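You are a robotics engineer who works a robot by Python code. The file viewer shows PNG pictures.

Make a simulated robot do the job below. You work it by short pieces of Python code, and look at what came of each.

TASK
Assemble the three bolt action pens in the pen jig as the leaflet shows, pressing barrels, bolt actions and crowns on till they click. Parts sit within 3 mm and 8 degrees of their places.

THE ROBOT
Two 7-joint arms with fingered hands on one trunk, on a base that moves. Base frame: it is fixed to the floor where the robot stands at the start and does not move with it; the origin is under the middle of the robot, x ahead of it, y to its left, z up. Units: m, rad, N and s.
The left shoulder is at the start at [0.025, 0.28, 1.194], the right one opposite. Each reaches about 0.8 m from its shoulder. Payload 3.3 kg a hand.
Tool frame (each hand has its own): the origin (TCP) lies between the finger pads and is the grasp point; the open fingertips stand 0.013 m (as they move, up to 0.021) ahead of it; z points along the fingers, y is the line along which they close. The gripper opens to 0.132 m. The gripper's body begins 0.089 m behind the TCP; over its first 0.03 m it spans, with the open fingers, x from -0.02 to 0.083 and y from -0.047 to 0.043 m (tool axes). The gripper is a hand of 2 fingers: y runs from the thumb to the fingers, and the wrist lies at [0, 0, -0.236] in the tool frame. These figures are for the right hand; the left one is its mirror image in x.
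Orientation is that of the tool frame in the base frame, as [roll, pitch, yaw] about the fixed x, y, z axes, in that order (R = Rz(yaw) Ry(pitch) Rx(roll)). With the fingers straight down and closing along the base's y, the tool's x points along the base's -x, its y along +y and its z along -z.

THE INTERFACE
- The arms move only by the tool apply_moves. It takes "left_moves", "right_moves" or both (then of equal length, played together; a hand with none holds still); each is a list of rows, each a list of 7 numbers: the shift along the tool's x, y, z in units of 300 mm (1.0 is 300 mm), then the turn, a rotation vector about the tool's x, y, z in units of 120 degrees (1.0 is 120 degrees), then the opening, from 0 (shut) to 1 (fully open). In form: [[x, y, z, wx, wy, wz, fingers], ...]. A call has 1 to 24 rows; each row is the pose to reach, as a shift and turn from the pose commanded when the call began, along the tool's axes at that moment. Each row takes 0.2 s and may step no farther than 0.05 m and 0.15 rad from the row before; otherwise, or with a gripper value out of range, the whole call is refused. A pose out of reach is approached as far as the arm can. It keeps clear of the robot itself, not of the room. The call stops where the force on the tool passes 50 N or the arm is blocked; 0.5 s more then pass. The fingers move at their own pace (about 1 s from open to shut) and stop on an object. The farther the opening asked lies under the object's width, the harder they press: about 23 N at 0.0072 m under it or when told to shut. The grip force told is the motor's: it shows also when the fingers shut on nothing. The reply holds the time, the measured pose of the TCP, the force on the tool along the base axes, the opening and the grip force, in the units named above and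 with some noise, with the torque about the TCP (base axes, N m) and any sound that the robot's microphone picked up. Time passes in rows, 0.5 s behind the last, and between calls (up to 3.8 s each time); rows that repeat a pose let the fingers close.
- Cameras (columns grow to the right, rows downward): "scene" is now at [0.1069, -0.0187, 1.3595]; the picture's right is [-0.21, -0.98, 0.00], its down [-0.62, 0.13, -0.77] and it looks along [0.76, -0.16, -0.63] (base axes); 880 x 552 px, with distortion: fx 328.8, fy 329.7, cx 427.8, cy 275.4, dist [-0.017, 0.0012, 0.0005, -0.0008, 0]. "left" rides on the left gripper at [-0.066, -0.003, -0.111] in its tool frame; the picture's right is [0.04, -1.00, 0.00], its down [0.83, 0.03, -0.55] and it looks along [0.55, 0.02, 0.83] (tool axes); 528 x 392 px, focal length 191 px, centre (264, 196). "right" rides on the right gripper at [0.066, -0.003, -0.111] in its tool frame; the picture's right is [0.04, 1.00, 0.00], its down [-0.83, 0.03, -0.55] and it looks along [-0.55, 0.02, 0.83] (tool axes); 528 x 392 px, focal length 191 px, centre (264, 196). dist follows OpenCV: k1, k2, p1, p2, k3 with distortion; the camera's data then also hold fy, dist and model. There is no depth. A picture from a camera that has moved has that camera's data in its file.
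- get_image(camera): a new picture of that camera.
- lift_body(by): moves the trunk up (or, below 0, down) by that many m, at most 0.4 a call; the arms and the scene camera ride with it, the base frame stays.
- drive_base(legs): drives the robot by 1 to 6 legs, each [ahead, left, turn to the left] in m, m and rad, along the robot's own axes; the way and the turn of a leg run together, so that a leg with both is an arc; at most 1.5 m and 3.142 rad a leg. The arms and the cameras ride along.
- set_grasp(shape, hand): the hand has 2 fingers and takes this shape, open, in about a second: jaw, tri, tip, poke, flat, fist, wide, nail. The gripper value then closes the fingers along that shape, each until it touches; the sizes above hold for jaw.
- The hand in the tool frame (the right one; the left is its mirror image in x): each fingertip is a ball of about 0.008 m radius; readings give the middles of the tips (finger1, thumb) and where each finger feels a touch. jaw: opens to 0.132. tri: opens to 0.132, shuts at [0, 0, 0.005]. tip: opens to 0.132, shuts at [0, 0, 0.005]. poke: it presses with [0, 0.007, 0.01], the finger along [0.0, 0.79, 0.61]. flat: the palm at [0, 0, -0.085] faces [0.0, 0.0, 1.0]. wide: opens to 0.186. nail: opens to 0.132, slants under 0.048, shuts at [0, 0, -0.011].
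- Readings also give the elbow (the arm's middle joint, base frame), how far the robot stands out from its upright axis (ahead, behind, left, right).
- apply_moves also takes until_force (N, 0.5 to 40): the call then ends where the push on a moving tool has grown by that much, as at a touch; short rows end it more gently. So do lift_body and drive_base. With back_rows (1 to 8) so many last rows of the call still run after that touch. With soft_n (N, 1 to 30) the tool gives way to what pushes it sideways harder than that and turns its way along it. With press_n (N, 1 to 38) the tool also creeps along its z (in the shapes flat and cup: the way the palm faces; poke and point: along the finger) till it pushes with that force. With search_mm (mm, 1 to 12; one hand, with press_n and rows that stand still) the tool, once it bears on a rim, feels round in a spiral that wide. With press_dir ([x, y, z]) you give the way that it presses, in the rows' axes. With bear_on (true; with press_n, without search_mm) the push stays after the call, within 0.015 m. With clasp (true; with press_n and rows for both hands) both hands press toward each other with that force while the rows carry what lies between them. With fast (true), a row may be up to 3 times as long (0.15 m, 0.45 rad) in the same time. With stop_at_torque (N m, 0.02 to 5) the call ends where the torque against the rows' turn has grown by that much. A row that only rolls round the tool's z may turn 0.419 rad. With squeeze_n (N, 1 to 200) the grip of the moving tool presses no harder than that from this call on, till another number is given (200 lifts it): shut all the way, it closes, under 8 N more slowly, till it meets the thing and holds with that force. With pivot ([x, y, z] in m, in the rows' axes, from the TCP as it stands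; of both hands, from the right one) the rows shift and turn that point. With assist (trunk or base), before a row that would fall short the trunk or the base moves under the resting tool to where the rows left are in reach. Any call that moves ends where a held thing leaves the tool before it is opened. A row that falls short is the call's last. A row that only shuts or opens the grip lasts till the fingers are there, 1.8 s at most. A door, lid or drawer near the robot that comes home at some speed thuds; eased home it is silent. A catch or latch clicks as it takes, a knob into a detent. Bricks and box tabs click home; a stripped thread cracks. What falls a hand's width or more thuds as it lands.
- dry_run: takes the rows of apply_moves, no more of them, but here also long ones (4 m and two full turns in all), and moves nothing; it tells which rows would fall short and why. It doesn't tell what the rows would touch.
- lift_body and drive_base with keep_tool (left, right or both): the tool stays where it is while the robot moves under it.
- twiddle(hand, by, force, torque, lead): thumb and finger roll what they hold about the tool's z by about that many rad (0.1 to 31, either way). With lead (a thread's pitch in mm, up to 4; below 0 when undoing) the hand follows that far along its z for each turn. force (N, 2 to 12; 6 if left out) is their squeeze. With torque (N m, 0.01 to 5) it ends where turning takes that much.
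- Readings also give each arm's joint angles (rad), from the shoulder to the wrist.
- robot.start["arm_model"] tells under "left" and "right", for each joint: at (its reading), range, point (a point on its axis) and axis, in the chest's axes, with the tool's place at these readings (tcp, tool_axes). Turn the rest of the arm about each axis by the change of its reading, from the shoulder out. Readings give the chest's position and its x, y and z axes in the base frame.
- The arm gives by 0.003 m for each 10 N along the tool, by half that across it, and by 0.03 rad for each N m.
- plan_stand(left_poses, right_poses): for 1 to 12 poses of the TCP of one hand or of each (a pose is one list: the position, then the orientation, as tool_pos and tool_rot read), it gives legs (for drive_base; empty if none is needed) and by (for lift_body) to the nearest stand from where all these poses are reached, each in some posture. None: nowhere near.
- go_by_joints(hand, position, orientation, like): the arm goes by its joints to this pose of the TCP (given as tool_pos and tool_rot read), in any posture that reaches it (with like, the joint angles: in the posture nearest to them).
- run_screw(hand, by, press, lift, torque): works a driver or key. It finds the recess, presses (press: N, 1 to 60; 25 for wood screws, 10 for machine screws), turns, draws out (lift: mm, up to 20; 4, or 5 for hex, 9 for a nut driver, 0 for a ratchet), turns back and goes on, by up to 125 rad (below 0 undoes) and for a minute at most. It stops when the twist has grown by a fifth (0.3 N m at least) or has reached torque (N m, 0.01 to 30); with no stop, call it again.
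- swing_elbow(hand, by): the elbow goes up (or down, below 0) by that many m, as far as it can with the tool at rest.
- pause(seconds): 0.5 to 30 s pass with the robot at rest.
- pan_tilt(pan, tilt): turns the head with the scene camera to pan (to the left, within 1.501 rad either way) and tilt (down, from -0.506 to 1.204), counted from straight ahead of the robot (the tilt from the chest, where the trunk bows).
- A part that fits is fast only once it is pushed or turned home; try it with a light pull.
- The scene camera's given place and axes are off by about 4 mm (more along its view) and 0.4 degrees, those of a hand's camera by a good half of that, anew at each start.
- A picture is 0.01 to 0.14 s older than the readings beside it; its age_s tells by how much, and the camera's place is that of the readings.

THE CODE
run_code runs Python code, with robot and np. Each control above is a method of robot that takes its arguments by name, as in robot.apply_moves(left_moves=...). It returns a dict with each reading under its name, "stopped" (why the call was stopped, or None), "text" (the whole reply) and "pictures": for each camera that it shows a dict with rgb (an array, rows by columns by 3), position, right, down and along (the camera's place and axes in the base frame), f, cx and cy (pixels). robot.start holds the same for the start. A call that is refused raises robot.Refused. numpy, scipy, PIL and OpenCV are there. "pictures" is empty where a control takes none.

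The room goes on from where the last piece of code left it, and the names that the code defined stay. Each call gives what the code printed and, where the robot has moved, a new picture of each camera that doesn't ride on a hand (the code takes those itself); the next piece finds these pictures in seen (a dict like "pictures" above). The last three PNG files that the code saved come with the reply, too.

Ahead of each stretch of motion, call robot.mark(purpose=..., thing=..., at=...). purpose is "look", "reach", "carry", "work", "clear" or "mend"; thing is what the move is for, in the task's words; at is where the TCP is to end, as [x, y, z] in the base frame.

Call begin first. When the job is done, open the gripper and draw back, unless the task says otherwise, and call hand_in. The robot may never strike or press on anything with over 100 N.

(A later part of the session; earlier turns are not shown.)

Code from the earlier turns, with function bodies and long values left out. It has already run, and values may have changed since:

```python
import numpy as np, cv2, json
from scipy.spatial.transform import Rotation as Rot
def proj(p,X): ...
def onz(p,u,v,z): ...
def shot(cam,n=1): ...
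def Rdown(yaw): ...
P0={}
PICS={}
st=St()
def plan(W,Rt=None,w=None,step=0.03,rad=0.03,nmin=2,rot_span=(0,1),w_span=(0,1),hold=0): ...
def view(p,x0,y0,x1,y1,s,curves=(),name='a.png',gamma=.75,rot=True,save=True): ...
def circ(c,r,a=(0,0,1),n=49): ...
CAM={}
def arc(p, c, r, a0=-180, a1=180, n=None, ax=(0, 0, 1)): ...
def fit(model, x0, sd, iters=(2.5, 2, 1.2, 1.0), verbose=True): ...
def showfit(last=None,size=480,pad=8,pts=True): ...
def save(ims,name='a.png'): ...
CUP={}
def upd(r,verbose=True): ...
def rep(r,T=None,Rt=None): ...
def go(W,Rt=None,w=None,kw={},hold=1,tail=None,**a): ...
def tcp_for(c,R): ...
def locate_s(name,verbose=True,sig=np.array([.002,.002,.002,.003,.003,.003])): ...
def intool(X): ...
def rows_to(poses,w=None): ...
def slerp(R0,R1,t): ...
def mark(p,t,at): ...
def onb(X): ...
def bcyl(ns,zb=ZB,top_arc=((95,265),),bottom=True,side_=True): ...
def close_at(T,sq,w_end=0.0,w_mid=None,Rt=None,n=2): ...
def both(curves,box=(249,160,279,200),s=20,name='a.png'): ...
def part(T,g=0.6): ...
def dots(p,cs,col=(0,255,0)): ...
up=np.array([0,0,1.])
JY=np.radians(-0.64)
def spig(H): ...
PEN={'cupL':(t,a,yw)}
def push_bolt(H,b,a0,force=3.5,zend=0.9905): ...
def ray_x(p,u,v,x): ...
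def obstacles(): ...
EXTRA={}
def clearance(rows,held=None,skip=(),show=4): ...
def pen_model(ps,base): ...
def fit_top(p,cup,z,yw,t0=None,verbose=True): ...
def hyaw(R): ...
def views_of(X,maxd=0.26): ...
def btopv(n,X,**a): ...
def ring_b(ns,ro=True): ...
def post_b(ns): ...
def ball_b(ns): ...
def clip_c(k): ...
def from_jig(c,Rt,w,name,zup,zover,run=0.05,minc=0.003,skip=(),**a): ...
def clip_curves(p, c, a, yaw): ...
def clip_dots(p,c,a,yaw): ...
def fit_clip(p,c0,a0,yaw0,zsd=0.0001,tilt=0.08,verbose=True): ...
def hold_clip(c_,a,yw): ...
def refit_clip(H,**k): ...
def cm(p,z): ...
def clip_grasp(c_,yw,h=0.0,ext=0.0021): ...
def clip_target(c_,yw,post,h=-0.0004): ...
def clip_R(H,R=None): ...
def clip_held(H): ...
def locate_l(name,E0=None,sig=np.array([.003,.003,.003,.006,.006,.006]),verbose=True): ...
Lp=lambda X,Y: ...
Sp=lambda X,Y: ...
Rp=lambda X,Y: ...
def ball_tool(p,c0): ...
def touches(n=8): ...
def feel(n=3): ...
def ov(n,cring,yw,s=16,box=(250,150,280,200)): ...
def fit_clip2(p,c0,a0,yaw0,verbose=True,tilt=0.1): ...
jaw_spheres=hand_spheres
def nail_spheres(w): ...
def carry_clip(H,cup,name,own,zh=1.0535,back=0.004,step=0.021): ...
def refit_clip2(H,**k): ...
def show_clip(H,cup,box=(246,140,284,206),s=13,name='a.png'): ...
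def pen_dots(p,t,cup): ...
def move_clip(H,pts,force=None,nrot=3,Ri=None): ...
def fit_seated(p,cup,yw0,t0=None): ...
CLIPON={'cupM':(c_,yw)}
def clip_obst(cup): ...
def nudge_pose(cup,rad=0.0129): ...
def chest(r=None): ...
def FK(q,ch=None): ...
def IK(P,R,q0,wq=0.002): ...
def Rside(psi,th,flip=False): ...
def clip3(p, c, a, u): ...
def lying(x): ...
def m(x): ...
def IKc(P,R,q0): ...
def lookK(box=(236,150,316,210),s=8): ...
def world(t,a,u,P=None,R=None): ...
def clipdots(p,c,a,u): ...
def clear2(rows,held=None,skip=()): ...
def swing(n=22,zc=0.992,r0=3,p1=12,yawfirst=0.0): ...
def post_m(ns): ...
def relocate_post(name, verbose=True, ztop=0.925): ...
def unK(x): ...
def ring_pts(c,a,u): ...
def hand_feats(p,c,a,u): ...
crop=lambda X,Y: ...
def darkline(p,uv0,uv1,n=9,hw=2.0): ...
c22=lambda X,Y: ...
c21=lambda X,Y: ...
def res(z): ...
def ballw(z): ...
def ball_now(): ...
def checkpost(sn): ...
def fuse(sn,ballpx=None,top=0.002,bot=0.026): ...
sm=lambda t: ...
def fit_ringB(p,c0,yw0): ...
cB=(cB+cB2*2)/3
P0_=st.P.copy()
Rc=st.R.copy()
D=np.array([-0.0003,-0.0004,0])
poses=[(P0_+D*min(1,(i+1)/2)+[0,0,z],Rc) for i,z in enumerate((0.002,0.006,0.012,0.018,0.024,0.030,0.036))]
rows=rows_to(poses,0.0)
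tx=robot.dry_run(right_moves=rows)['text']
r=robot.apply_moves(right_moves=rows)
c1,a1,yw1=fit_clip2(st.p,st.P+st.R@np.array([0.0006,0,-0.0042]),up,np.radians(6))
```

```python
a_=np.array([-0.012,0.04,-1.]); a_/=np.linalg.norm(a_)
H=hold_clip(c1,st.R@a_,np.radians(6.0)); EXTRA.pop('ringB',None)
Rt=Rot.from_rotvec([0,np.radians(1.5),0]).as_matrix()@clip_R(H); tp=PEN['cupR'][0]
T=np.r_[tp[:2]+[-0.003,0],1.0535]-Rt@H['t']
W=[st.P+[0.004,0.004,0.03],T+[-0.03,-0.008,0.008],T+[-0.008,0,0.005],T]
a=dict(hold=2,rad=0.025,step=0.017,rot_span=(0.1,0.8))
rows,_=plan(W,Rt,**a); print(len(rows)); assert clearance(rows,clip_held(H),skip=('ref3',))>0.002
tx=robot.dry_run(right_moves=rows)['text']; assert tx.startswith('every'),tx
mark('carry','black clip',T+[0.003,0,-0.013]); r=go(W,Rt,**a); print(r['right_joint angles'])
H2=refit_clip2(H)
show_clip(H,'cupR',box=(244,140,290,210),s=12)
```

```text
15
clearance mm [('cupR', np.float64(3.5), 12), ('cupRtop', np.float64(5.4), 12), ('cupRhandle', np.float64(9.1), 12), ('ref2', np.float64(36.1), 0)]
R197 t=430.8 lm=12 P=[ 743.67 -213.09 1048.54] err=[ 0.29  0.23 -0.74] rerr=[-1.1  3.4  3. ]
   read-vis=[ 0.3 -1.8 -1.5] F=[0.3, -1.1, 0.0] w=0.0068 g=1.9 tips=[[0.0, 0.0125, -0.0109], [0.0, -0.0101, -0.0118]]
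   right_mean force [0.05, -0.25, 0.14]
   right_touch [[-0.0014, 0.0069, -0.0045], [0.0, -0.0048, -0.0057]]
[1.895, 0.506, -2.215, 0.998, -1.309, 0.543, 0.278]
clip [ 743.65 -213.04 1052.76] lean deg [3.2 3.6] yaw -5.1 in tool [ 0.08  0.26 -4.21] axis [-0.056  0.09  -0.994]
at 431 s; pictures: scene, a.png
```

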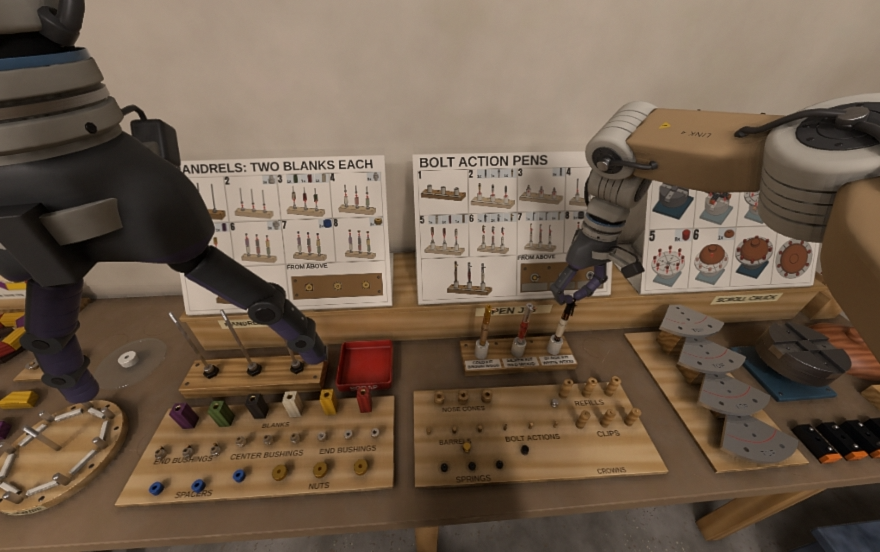

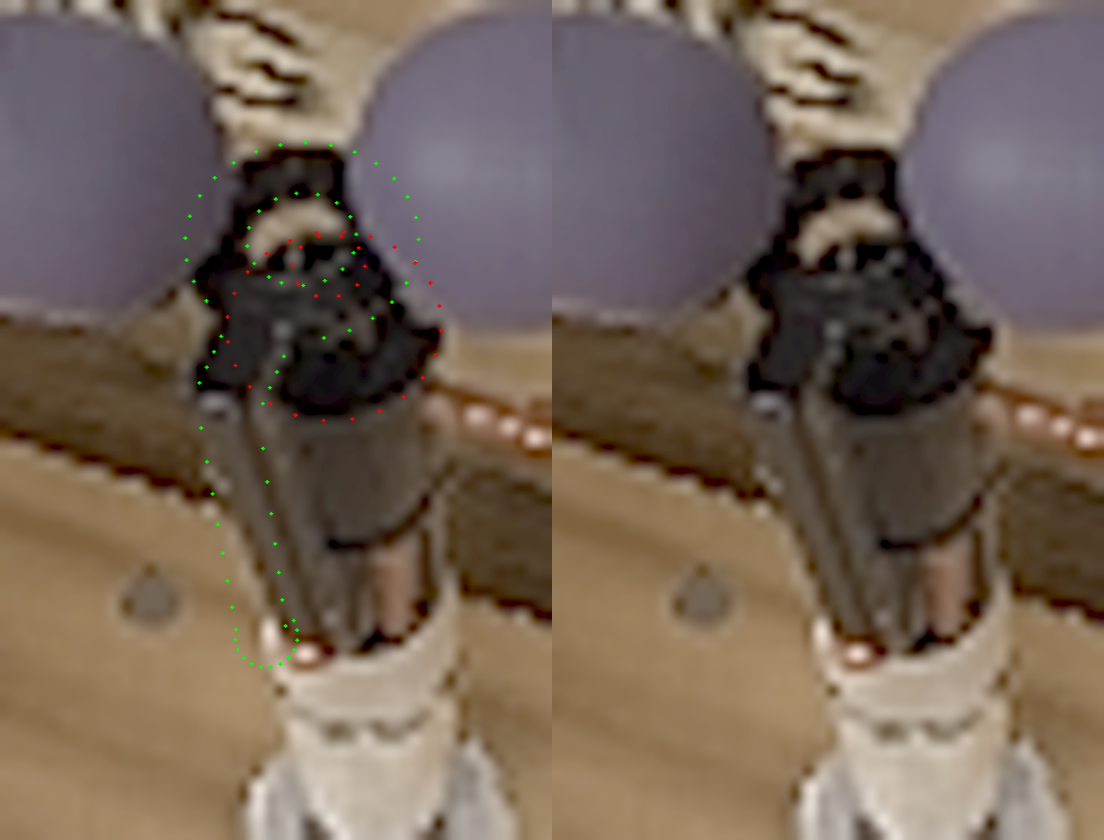

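```python
a_=np.array([-0.012,0.12,-1.]); a_/=np.linalg.norm(a_)
u_=Rot.from_rotvec([0,0,np.radians(2.0)]).apply(H['u']); u_-=a_*(u_@a_); u_/=np.linalg.norm(u_)
H=dict(t=np.array([0.0002,0.0005,-0.0044]),a=a_,u=u_)
Ri=Rot.from_rotvec([0,np.radians(2.0),0]).as_matrix()@clip_R(H); Ri=slerp(st.R,Ri,0.85)
c0=st.P+st.R@H['t']
X=np.r_[c0[:2]+(tp[:2]-c0[:2])*0.85,1.0495]
mark('carry','black clip',np.r_[tp[:2],1.041]-Ri@H['t'])
r=move_clip(H,[c0+(X-c0)*0.45+[0,0,0.001],c0+(X-c0)*0.85+[0,0,0.0005],X,X],Ri=Ri,nrot=2)
print('ring',(st.P+st.R@H['t'])*1000, 'off', (st.P+st.R@H['t']-tp)*1000)
show_clip(H,'cupR',box=(244,140,290,210),s=12)
```

```text
R198 t=431.6 lm=12 P=[ 746.02 -213.78 1044.84] err=[ 0.24 -0.73 -0.23] rerr=[2.3 2.7 0.6]
   read-vis=[-0.6 -1.3  0.4] F=[0.5, 0.8, -1.2] w=0.0068 g=1.9 tips=[[0.0, 0.0125, -0.0109], [0.0, -0.0101, -0.0118]]
   right_touch [[-0.0009, 0.0064, -0.0045], [0.0002, -0.0054, -0.0043]]
ring [ 745.9404 -213.8523 1049.2696] off [-0.1463 -0.6999 10.7496]
at 432 s; pictures: scene, a.png
```

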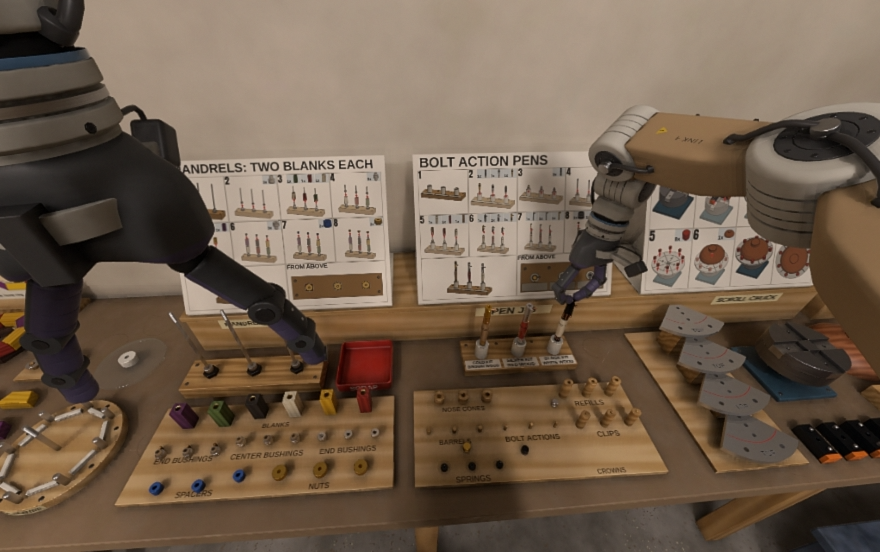

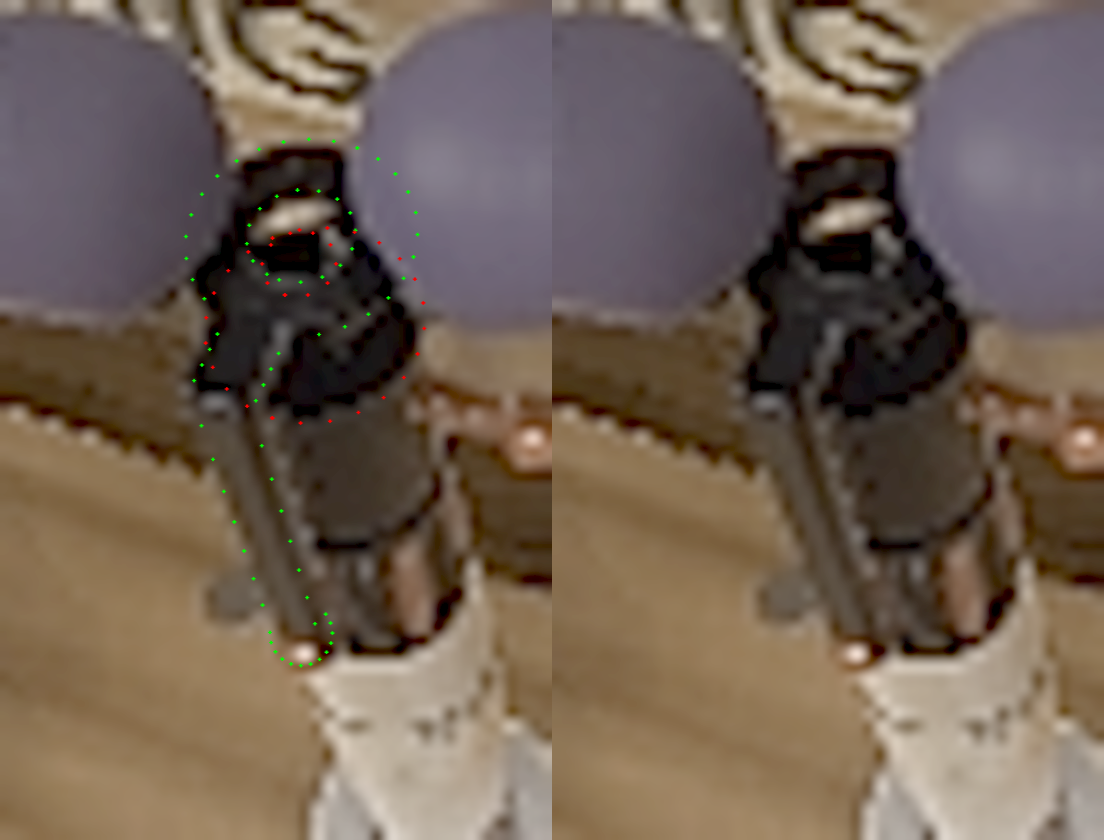

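```python
H['t']=H['t']+[0.0003,0,0.0001]
c0=st.P+st.R@H['t']; xy=c0[:2]+(tp[:2]-c0[:2])*0.85
r=move_clip(H,[np.r_[xy,z] for z in (1.0488,1.048,1.0468,1.045,1.0432,1.0414)],Ri=st.R,force=2.5); print(r['stopped'])
print('ring',(st.P+st.R@H['t'])*1000, 'off', (st.P+st.R@H['t']-tp)*1000)
show_clip(H,'cupR',box=(244,140,290,210),s=12)
```

```text
R199 t=433.3 lm=14 P=[ 745.62 -213.14 1037.18] err=[-0.77 -0.03  0.12] rerr=[-0.9 -1.3  0.2]
   read-vis=[-0.6 -1.2 -1.6] F=[0.4, 0.1, -0.8] w=0.0068 g=2.6 tips=[[0.0, 0.0125, -0.0109], [0.0, -0.0101, -0.0118]]
   right_touch [[-0.0009, 0.0068, -0.0045], [-0.0002, -0.0044, -0.0053]]
None
ring [ 745.2451 -213.2927 1041.5221] off [-0.8416 -0.1403  3.0021]
at 433 s; pictures: scene, a.png
```

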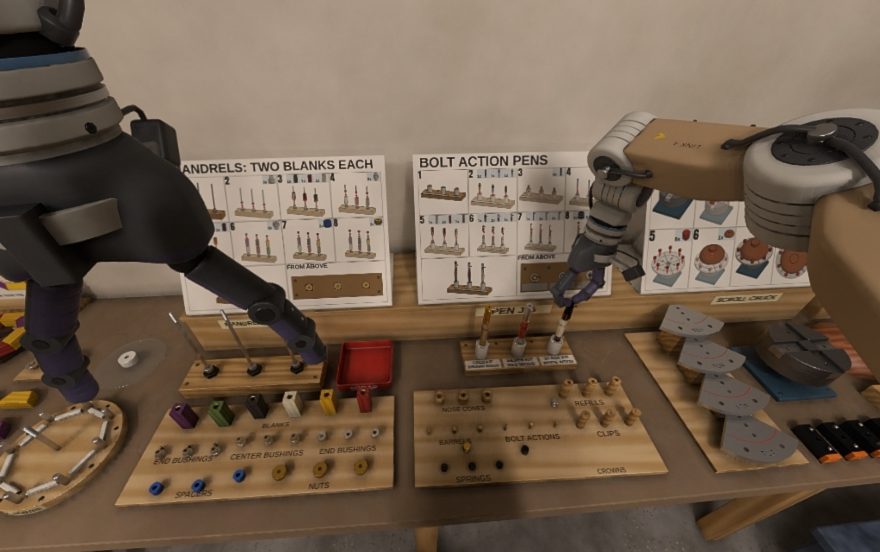

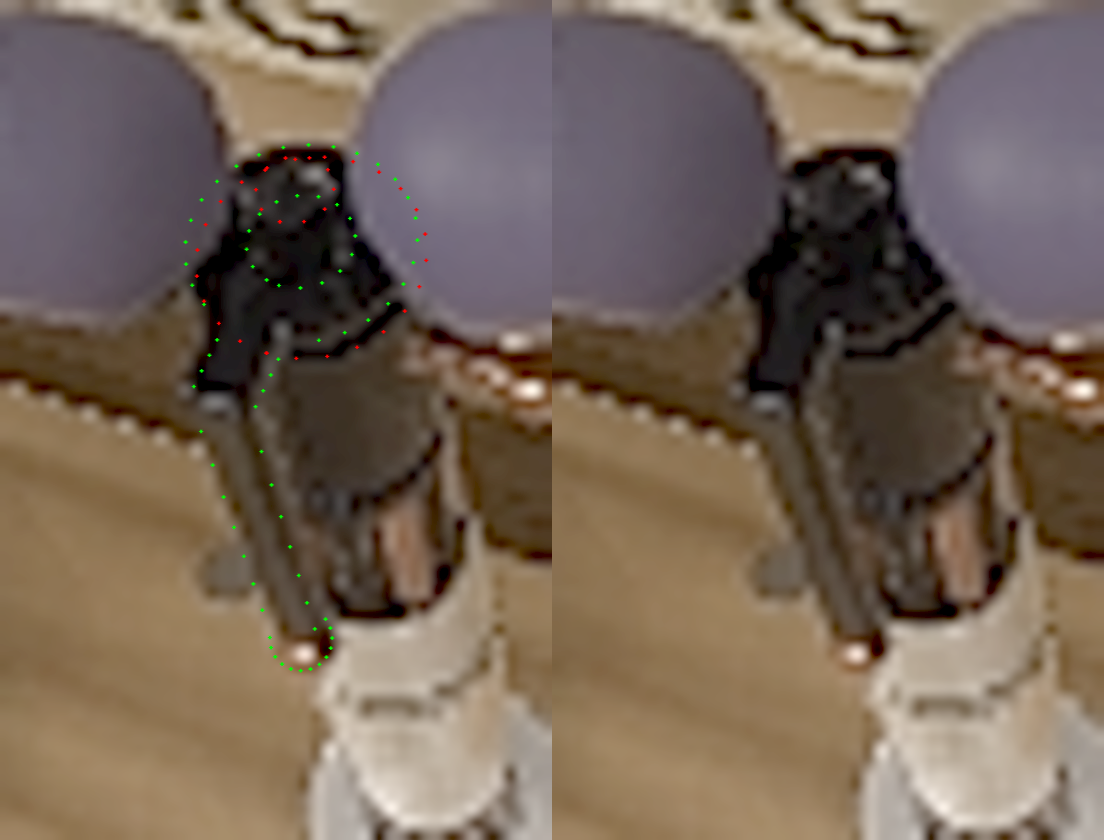

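```python
Rc=st.R.copy(); Rl=Rdown(np.radians(hyaw(st.R))); u=st.R@H['u']; print(np.degrees(np.arctan2(-u[1],-u[0])))
P1=st.P+[0.0005,0.0001,-0.0005]; mark('clear','black clip',P1+[0,0,0.015])
rows=rows_to([(P1,Rc)]*2,0.0)+rows_to([(P1,Rc)],0.022)+rows_to([(P1+[0,0,d],slerp(Rc,Rl,t)) for d,t in ((0.004,0.15),(0.0095,0.55),(0.015,1))],0.022)
r=robot.apply_moves(right_moves=rows); st.w=0.022; upd(r); rep(r,P1+[0,0,0.015],Rl)
for y0 in (-0.1,0.0,0.1): c1,a1,yw1=fit_seated(st.p,'cupR',y0)
both(clip_dots(st.p,c1,a1,yw1)+pen_dots(st.p,PEN['cupR'][0],'cupR'),box=(238,125,286,200),s=12)
```

```text
-0.8525298829668145
R200 t=435.7 lm=11 P=[ 746.11 -212.83 1051.85] err=[-0.01  0.21  0.16] rerr=[-3.  -1.3  1.7]
   read-vis=[ 0.1 -1.9 -1.5] F=[0.2, 0.3, -0.4] w=0.0225 g=0.0 tips=[[0.0002, 0.0182, -0.0095], [0.0, -0.0196, -0.011]]
clip [ 746.22 -212.67 1040.21] lean deg [ 1.7 -0.4] yaw -5.2 in tool [-0.16  0.15 11.64]
clip [ 746.87 -213.49 1040.21] lean deg [1.6 0.4] yaw 2.3 in tool [-0.49 -0.84 11.64]
clip [ 745.92 -212.35 1040.2 ] lean deg [-0.3 -0.2] yaw 9.9 in tool [ 0.02  0.55 11.64]
at 436 s; pictures: scene, a.png
```

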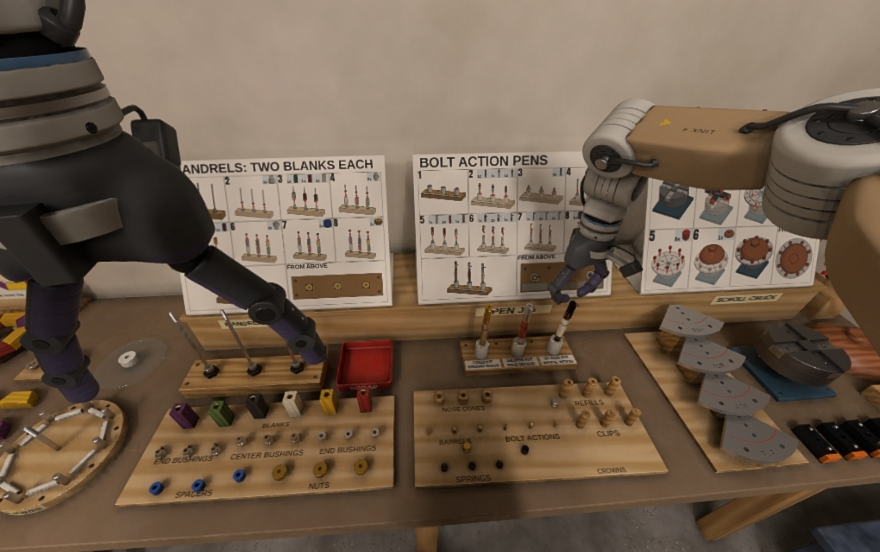

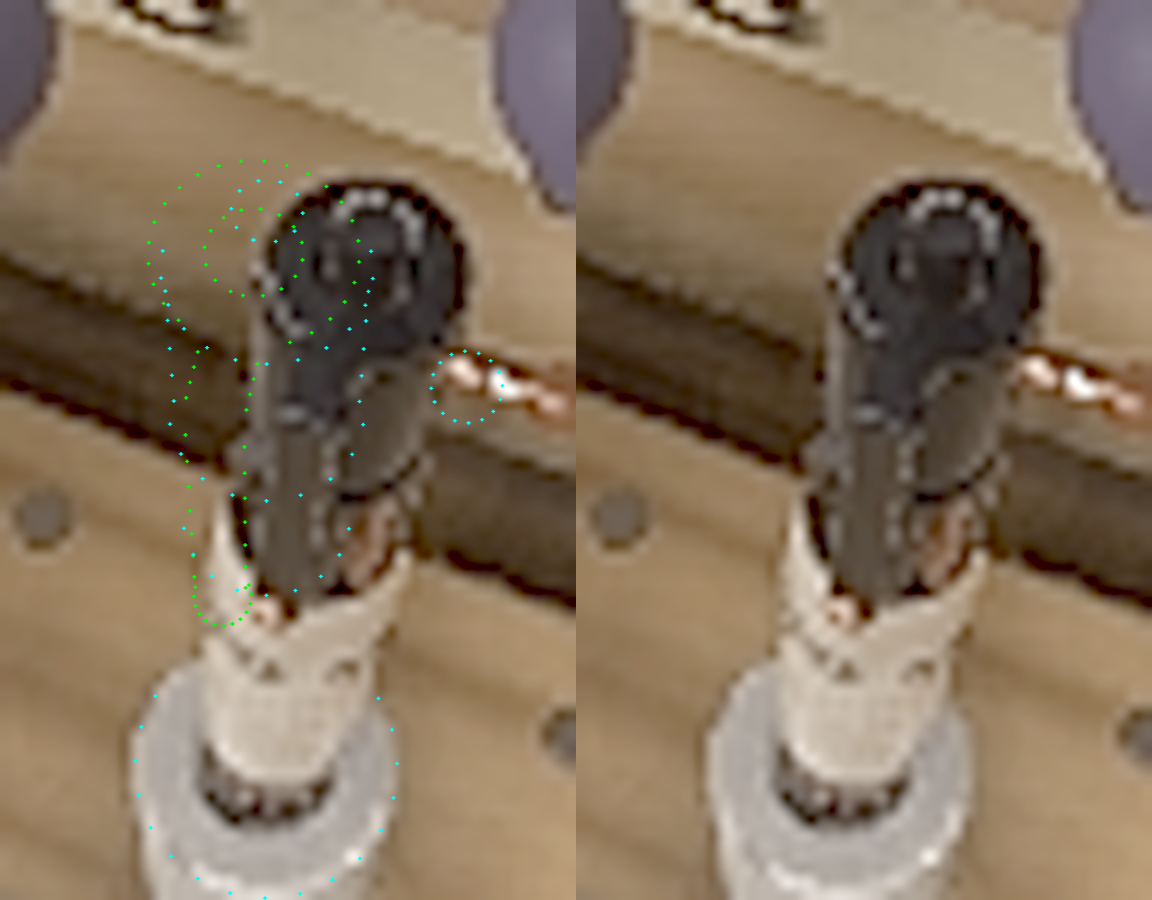

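```python
print(st.r['text'][-300:], [k for k in st.r if 'sound' in k or 'heard' in k])
t0=onz(st.p,286-365/12-.5,200-272/12-.5,1.0402); print(t0*1000)
aL=t0-np.r_[CUP['cupR'][:2],0.925]; aL/=np.linalg.norm(aL)
for y0 in (-0.1,0.0,0.1): c1,a1,yw1=fit_clip(st.p,t0,aL,y0,tilt=0.01)
tR=c1-aL*0.0015
both(clip_dots(st.p,c1,a1,yw1)+pen_dots(st.p,tR,'cupR'),box=(230,120,280,196),s=12)
PICS['S27']=shot('scene',10); s_=locate_s('S27'); uv=proj(s_,[np.r_[CUP['cupR'][:2],0.985]])[0].astype(int)
bx=(uv[0]-18,uv[1]-34,uv[0]+22,uv[1]+28)
save(np.hstack([view(s_,*bx,12,pen_dots(s_,tR,'cupR'),save=False,gamma=.6,rot=False),view(s_,*bx,12,save=False,gamma=.6,rot=False),view(CAM['S26'],*bx,12,save=False,gamma=.6,rot=False)]),'b.png')
```

```text
3, -3.491]
trunk travel left (down, up): [-0.594, 0.167]
robot x, y, heading: [0.2093, 0.1007, 0.127]
stands out: [0.535, 0.294, 0.358, 0.478]
chest position: [0.2182, 0.099, 1.312]
chest axes: [[0.9915, 0.1301, -0.009], [-0.1301, 0.9915, 0.001], [0.009, 0.0002, 1.0]]
head pan, tilt: [-0.211, 0.682] []
[ 747.2009 -219.077  1040.2   ]
clip [ 747.51 -219.13 1040.19] lean deg [ 1.9 -2.7] yaw -9.8 in tool [ 0.81 -6.36 11.68]
clip [ 747.45 -219.12 1040.18] lean deg [ 0.8 -2.5] yaw -0.9 in tool [ 0.87 -6.34 11.69]
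clip [ 747.45 -219.11 1040.18] lean deg [ 0.8 -3.2] yaw 1.6 in tool [ 0.86 -6.33 11.68]
S27 25 rms 0.173 [-2.95  2.95  0.63  4.15  1.45 -1.48]
at 436 s; pictures: a.png, b.png
```

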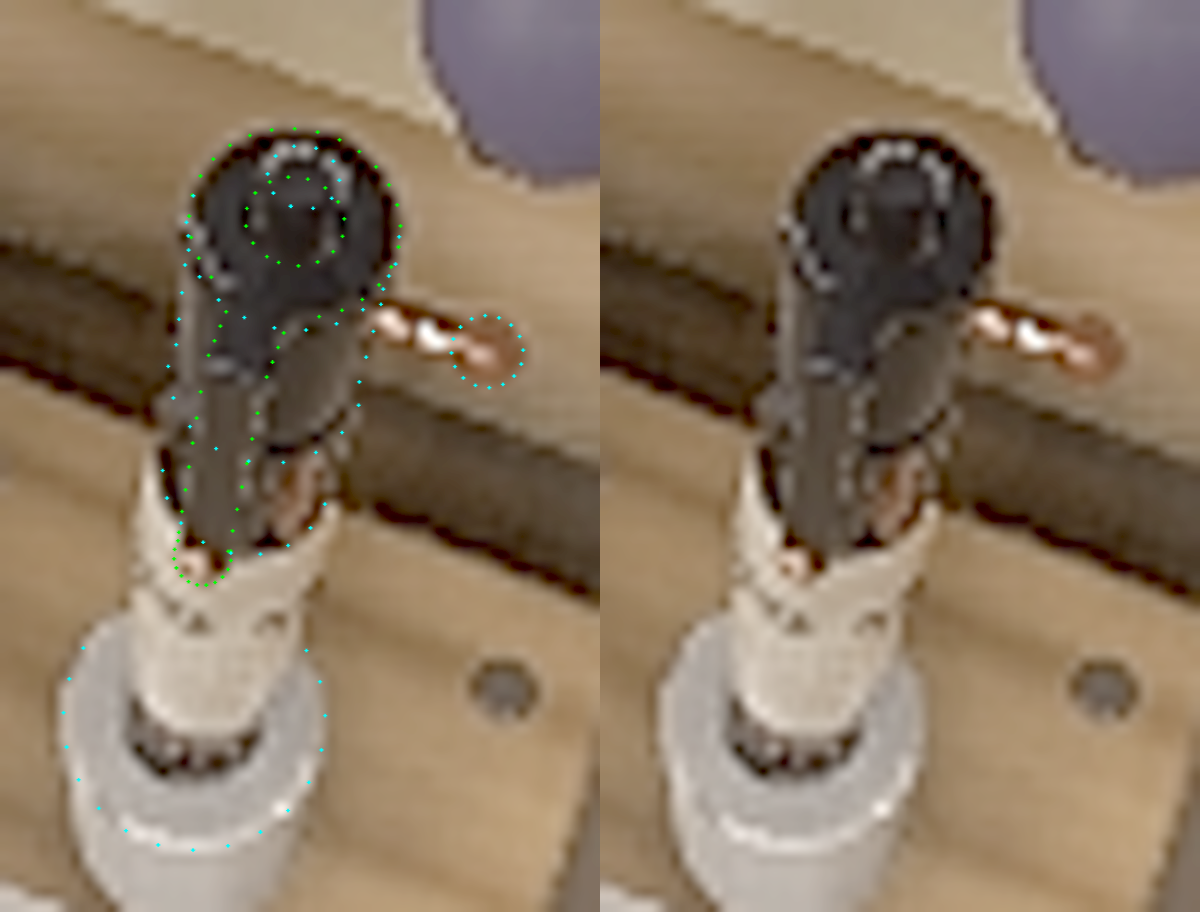

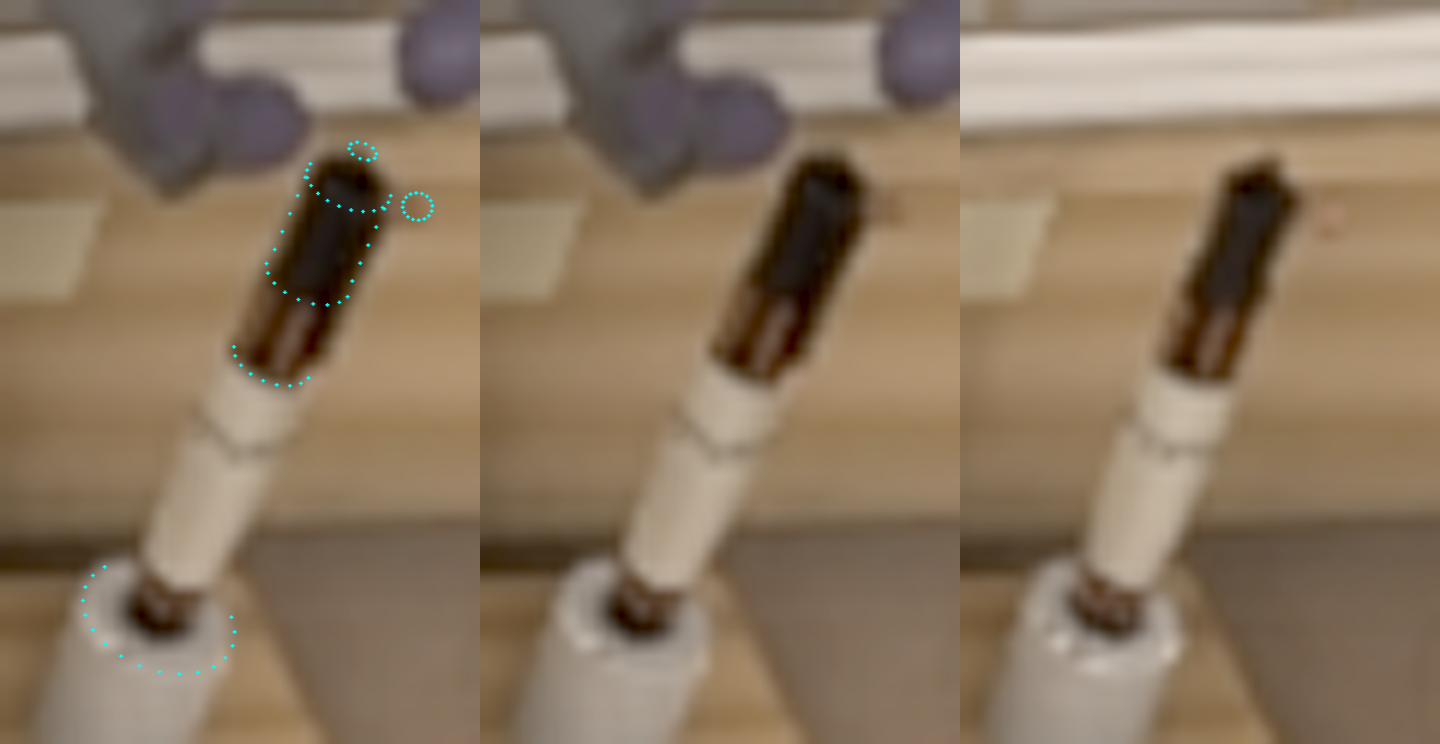

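```python
PEN['cupR']=(tR,a1,JY); CLIPON['cupR']=(c1,0.0); clip_obst('cupR')
EXTRA['cupRlean']=(tR-a1*0.04,tR,0.0075); EXTRA['cupRleantop']=(tR,tR+a1*0.005,0.003)
CR={}; ims=[]
for k in ('crG','crK','crS'):
    X=P0[k]+[0,0.0013,0.002]; vs=[v for v in views_of(X,0.2)]; print(k,X,vs)
```

```text
crG [0.5612 0.0107 0.9023] [('R4', 200, -51, 67), ('R11', 170, -50, 63), ('R12', 172, -45, 63), ('R13', 171, -47, 63), ('R14', 158, -67, 57), ('R15', 158, -67, 57), ('R16', 158, -67, 57), ('R20', 160, -14, 71), ('R21', 158, -15, 70), ('R25', 190, -65, 53), ('R26', 190, -65, 52), ('R30', 155, 170, 54), ('R31', 154, 169, 54), ('R37', 158, -163, 53), ('R38', 157, -162, 53), ('R43', 170, -141, 46), ('R44', 172, -141, 47), ('R74', 162, -98, 61), ('R75', 162, -98, 61), ('R87', 144, 120, 86), ('R88', 142, 119, 85), ('R89', 142, 118, 85), ('R98', 147, -104, 76), ('R99', 147, -104, 76), ('R106', 198, -90, 47), ('R107', 197, -89, 46), ('R108', 197, -89, 46)]
crK [ 0.5481 -0.0869  0.9015] [('R30', 187, 124, 42), ('R31', 186, 123, 43), ('R37', 165, 138, 51), ('R38', 163, 138, 51), ('R43', 149, 163, 57), ('R44', 150, 164, 57), ('R74', 144, 83, 82), ('R75', 144, 83, 83), ('R106', 151, -70, 74), ('R107', 149, -66, 74), ('R108', 149, -66, 74), ('R115', 196, -83, 48), ('R116', 195, -83, 48), ('R121', 168, -79, 59), ('R122', 168, -78, 59), ('R123', 168, -78, 59), ('R181', 173, -87, 49), ('R182', 171, -87, 48), ('R183', 169, -87, 49), ('R184', 190, -88, 54)]
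crS [ 0.6279 -0.1699  0.901 ] [('R47', 199, -49, 64), ('R49', 197, -109, 66), ('R50', 197, -109, 66), ('R51', 198, -107, 67), ('R52', 198, -107, 67), ('R106', 166, 146, 61), ('R107', 164, 144, 62), ('R108', 164, 144, 62), ('R115', 166, -144, 61), ('R116', 166, -144, 62), ('R121', 157, -177, 67), ('R122', 157, -179, 67), ('R123', 157, -179, 67), ('R137', 192, -144, 51), ('R138', 190, -143, 51), ('R139', 190, -143, 52), ('R140', 191, -143, 52), ('R141', 180, -109, 56), ('R142', 178, -108, 55), ('R143', 177, -108, 55), ('R144', 181, -107, 56), ('R148', 198, -140, 44), ('R149', 197, -140, 44), ('R150', 197, -140, 44), ('R151', 196, -140, 44), ('R152', 196, -140, 44), ('R153', 197, -140, 44), ('R154', 199, -140, 45), ('R155', 199, -140, 45), ('R156', 199, -140, 45), ('R157', 198, -140, 45), ('R158', 198, -140, 45), ('R159', 199, -140, 45), ('R160', 199, -140, 45), ('R181', 152, -157, 59), ('R182', 151, -157, 58), ('R183', 150, -159, 58), ('R184', 173, -159, 62)]
at 436 s; pictures: none, as the robot has not moved
```

```python
NSs=dict(crG=['R31','R38','R43','R75','R88','R99','R107'],crK=['R31','R38','R44','R75','R107','R122','R184'],crS=['R51','R107','R115','R122','R139','R142','R184'])
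ims=[]
for k,ns in NSs.items():
    X=P0[k]+[0,0.0013,0.002]
    x=fit(bcyl(ns,side_=False),list(X)+[0.006],[.002,.002,.002,.001]); CR[k]=x; print(k,onb(x[:3])*1000)
    ims.append(showfit(size=220,pad=4)); 
    ims.append(showfit(last=[(p,np.vstack([uv.min(0),uv.max(0)]),e) for p,uv,e in fit.last],size=220,pad=4))
save(ims)
```

```text
fit [561.56  11.08 903.13   5.28] sd [0.05 0.04 0.12 0.03] n 167 med|r| 0.24
crG [559.7154   8.6247 903.1263]
fit [548.64 -86.61 901.6    5.94] sd [0.03 0.03 0.07 0.03] n 173 med|r| 0.18
crK [546.8165 -89.0633 901.5985]
fit [ 628.08 -168.96  902.87    5.19] sd [0.06 0.05 0.19 0.04] n 138 med|r| 0.23
crS [ 626.2846 -171.3977  902.8747]
at 436 s; pictures: a.png
```

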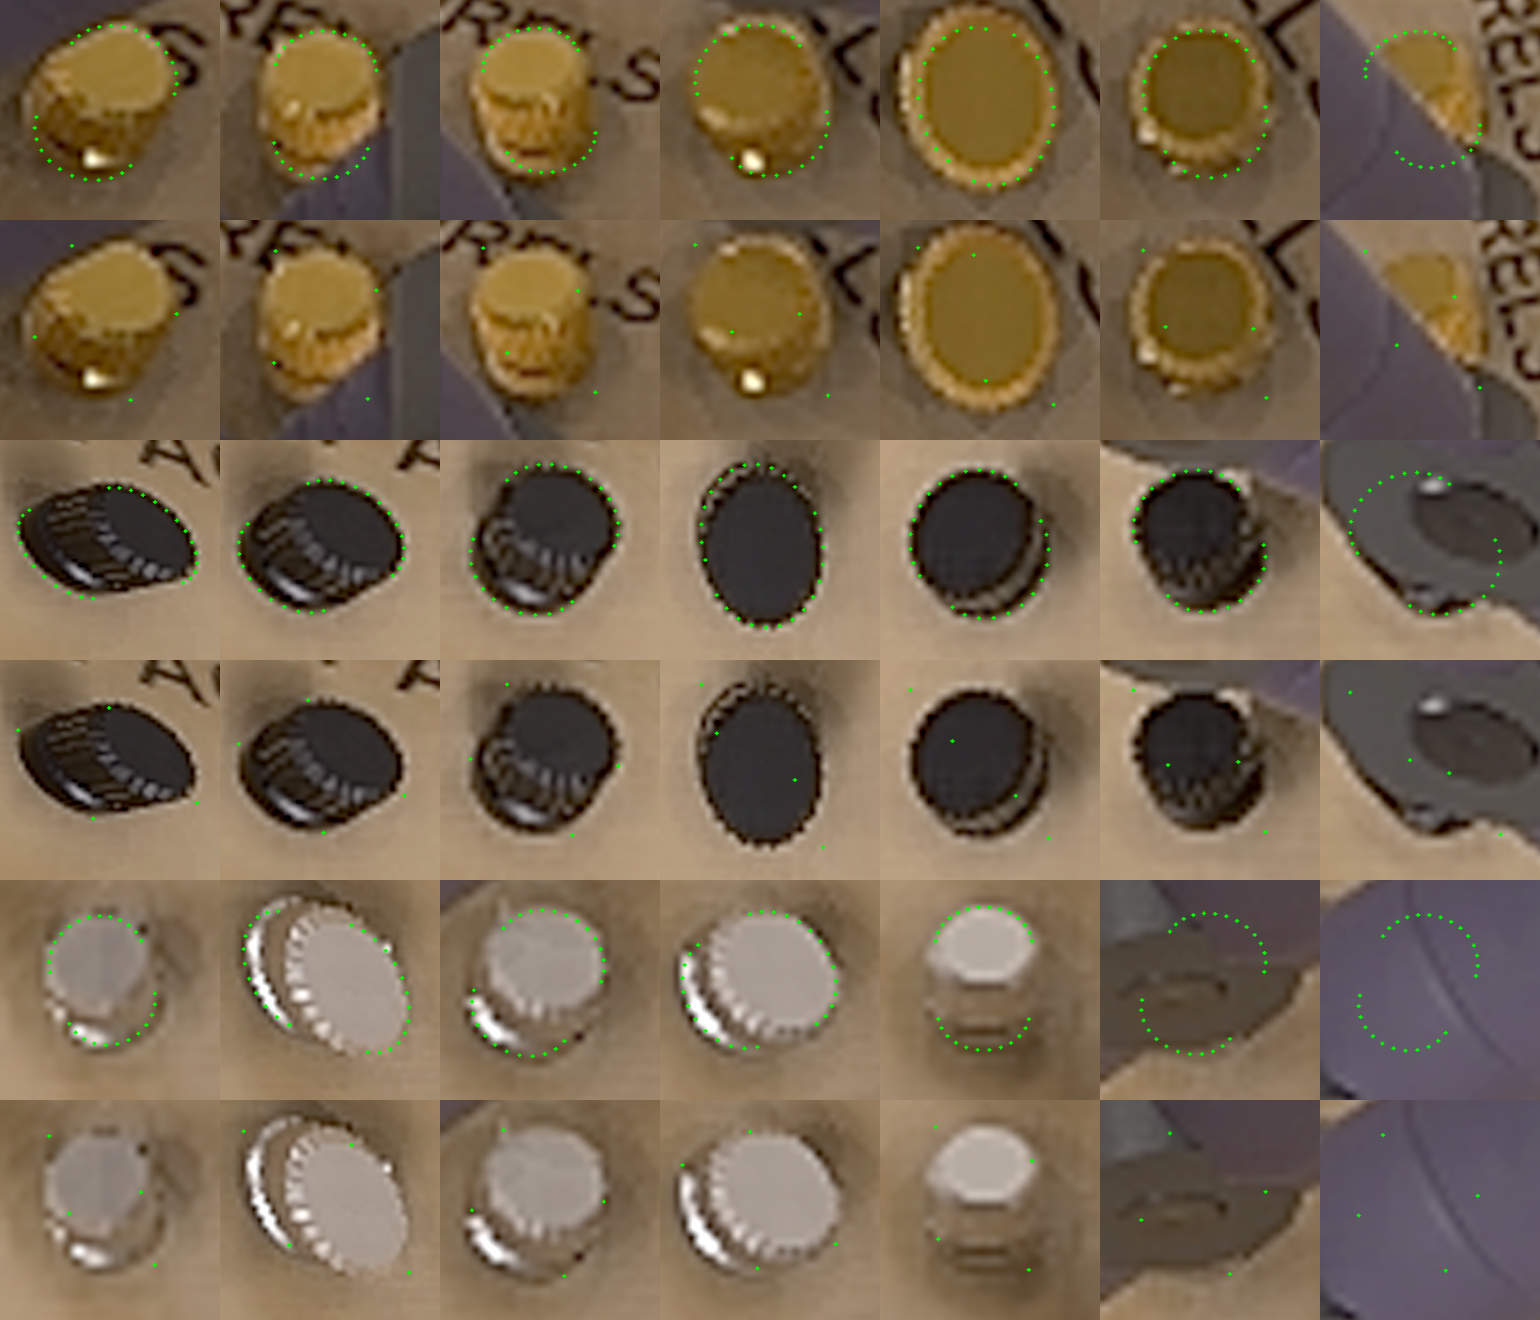

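```python
cKr=np.r_[onb(CR['crK'][:3])[:2],0.901]; RC=Rdown(np.radians(0)); TC=tcp_for(cKr,RC); print(TC)
Th=TC+[0,0,0.045]; d=Th[:2]-st.P[:2]; d/=np.linalg.norm(d)
W=[np.r_[st.P[:2]+d*0.004,1.062],np.r_[st.P[:2]+d*0.06,1.06],Th]
a=dict(hold=0,rad=0.02,step=0.028,rot_span=(0.15,0.9))
rows,_=plan(W,RC,**a); print(len(rows)); assert clearance(rows)>0.003
tx=robot.dry_run(right_moves=rows)['text']; assert tx.startswith('every'),tx
mark('reach','black crown',TC)
r=go(W,RC,**a)
r=robot.set_grasp(shape='jaw',hand='right'); hand_spheres=jaw_spheres; st.w=0.132; upd(r); rep(r)
uv=proj(st.p,[cKr])[0].astype(int)
both(dots(st.p,[circ(np.r_[cKr[:2],0.9028],0.0051,n=25),arc(st.p,np.r_[cKr[:2],0.8907],0.0059,-90,90)]),box=(uv[0]-14,uv[1]-16,uv[0]+14,uv[1]+14),s=20)
```

```text
[ 0.5469 -0.0887  0.906 ]
13
clearance mm [('cupRlean', np.float64(9.6), 0), ('cupRleantop', np.float64(9.7), 0), ('cupR', np.float64(12.7), 0), ('cupRtop', np.float64(13.7), 0)]
R201 landmarks 15 rms px 0.141 d [ 0.32  0.43  0.32 -1.32 -0.6   0.42]
R201 t=439.5 lm=15 P=[548.   -86.31 950.74] err=[ 1.1   2.38 -0.26] rerr=[ 1.5 -1.6 -4.1]
   read-vis=[-0.7 -0.8 -1.5] F=[-0.5, -1.2, -0.2] w=0.0225 g=0.1 tips=[[0.0002, 0.0182, -0.0095], [0.0, -0.0196, -0.011]]
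R202 landmarks 15 rms px 0.141 d [ 0.8   0.86  0.43 -0.69 -1.05  1.01]
R202 t=440.4 lm=15 P=[548.2  -86.67 951.35]
   read-vis=[-0.2 -2.3 -1.5] F=[0.0, 0.3, 0.1] w=0.1268 g=0.1 tips=[[0.0001, 0.0729, 0.0067], [-0.0003, -0.0715, 0.0048]]
at 440 s; pictures: scene, a.png
```

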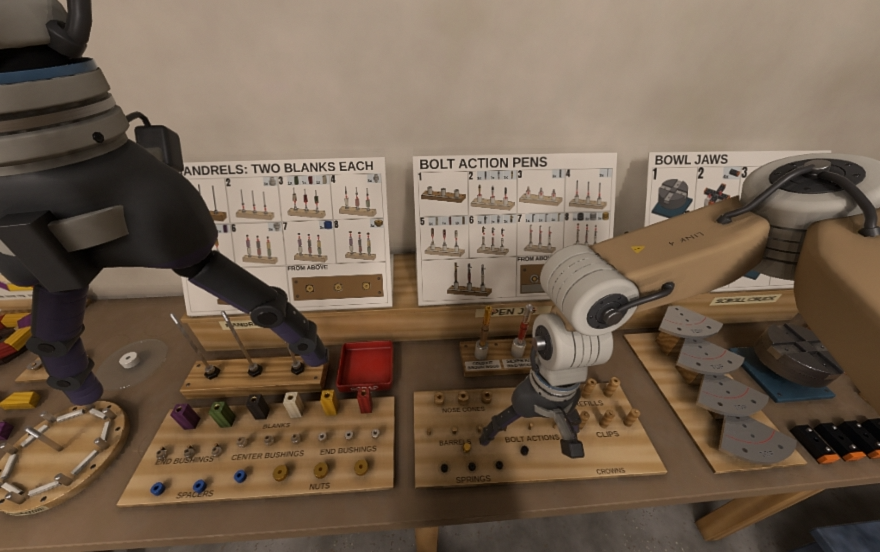

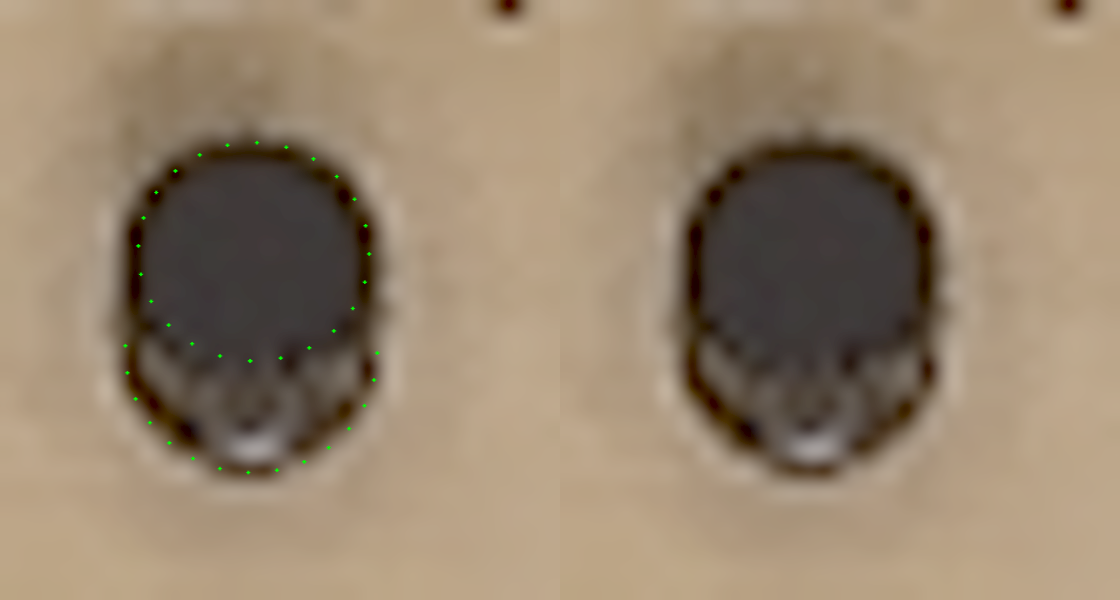

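```python
P0_,R0_=st.P.copy(),st.R.copy(); T=TC+[0,0,0.0012]
us=[0.04,0.1,0.18,0.3,0.45,0.62,0.8,0.93,1,1]; ws=[0.10,0.07,0.045,0.028,0.026,0.026,0.026,0.026,0.026,0.026]
rows=[]
for u,w in zip(us,ws): rows+=rows_to([(np.r_[P0_[:2]+(T[:2]-P0_[:2])*min(1,u/0.6),P0_[2]+(T[2]-P0_[2])*u],slerp(R0_,RC,min(1,u/0.6)))],w)
r=robot.apply_moves(right_moves=rows); st.w=0.026; upd(r); rep(r,T,RC)
print(intool(cKr)*1000)
def crown_dots(p,c,a=up):   # c: centre of the bottom face
    return dots(p,[circ(c+a*0.0121,0.0051,a,25),arc(p,c,0.0059,-90,90,ax=a)])
both(crown_dots(st.p,np.r_[cKr[:2],0.8907]),box=(236,160,292,204),s=12)
```

```text
R203 landmarks 9 rms px 0.135 d [ 0.63  0.41 -0.33  0.26  0.83  0.5 ]
R203 t=442.8 lm=9 P=[546.05 -89.83 907.12] err=[-0.85 -1.14 -0.08] rerr=[ 1.7  0.7 -1.9]
   read-vis=[-0.1 -0.7 -1.4] F=[0.6, -0.5, 0.2] w=0.0276 g=1.9 tips=[[-0.0001, 0.0177, 0.0044], [0.0005, -0.0218, 0.0036]]
[-0.7721  0.7596  6.1253]
at 443 s; pictures: scene, a.png
```

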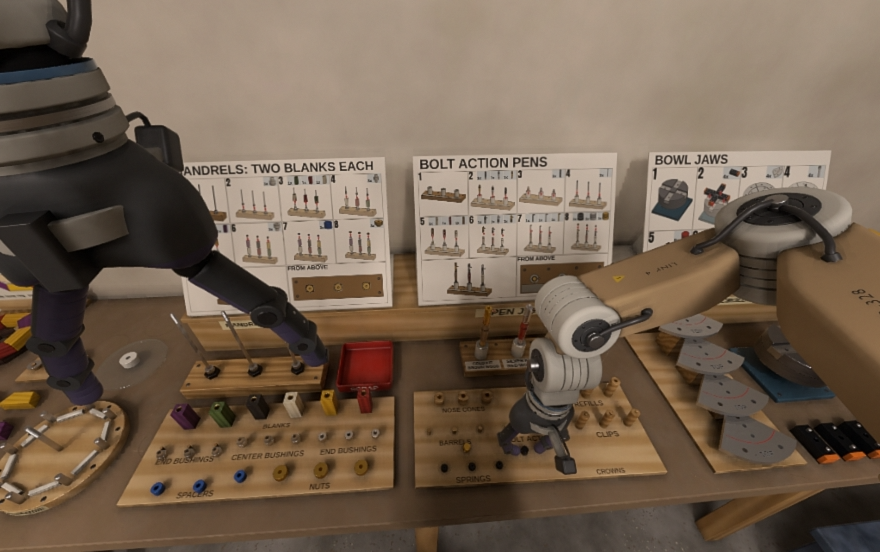

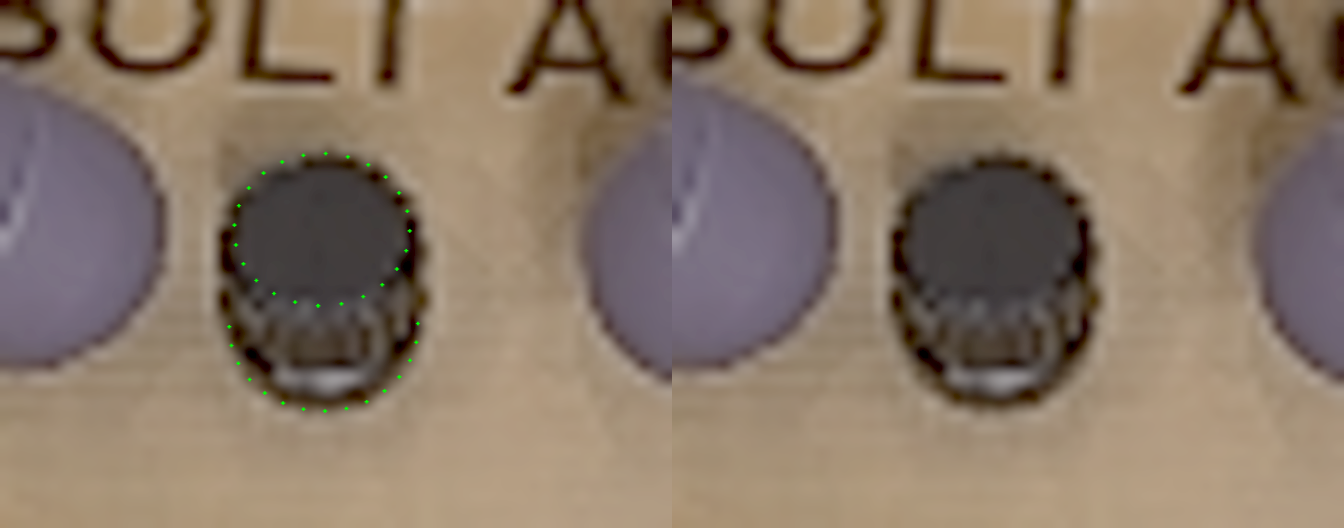

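```python
T=part(TC,0.85)
r=close_at(T,4,0.0,Rt=RC,n=2); print(r['stopped'])
print(intool(cKr)*1000)
both(crown_dots(st.p,np.r_[cKr[:2],0.8907]),box=(236,160,292,204),s=12)
```

```text
R204 landmarks 10 rms px 0.166 d [ 0.95 -0.4  -0.64 -1.96  1.54  0.64]
R204 t=444.5 lm=10 P=[546.62 -88.99 906.51] err=[-0.16 -0.13  0.51] rerr=[2.2 1.1 5.9]
   read-vis=[ 0.2 -0.8 -1.5] F=[0.6, 0.3, -0.6] w=0.0089 g=4.0 tips=[[-0.0007, 0.0115, 0.0052], [0.0004, -0.0128, 0.0045]]
   right_mean force [0.12, 0.14, 0.12]
   right_touch [[0.0003, 0.0063, 0.0053], [-0.0007, -0.006, 0.004]]
None
[-0.2066 -0.0818  5.5105]
at 445 s; pictures: scene, a.png
```

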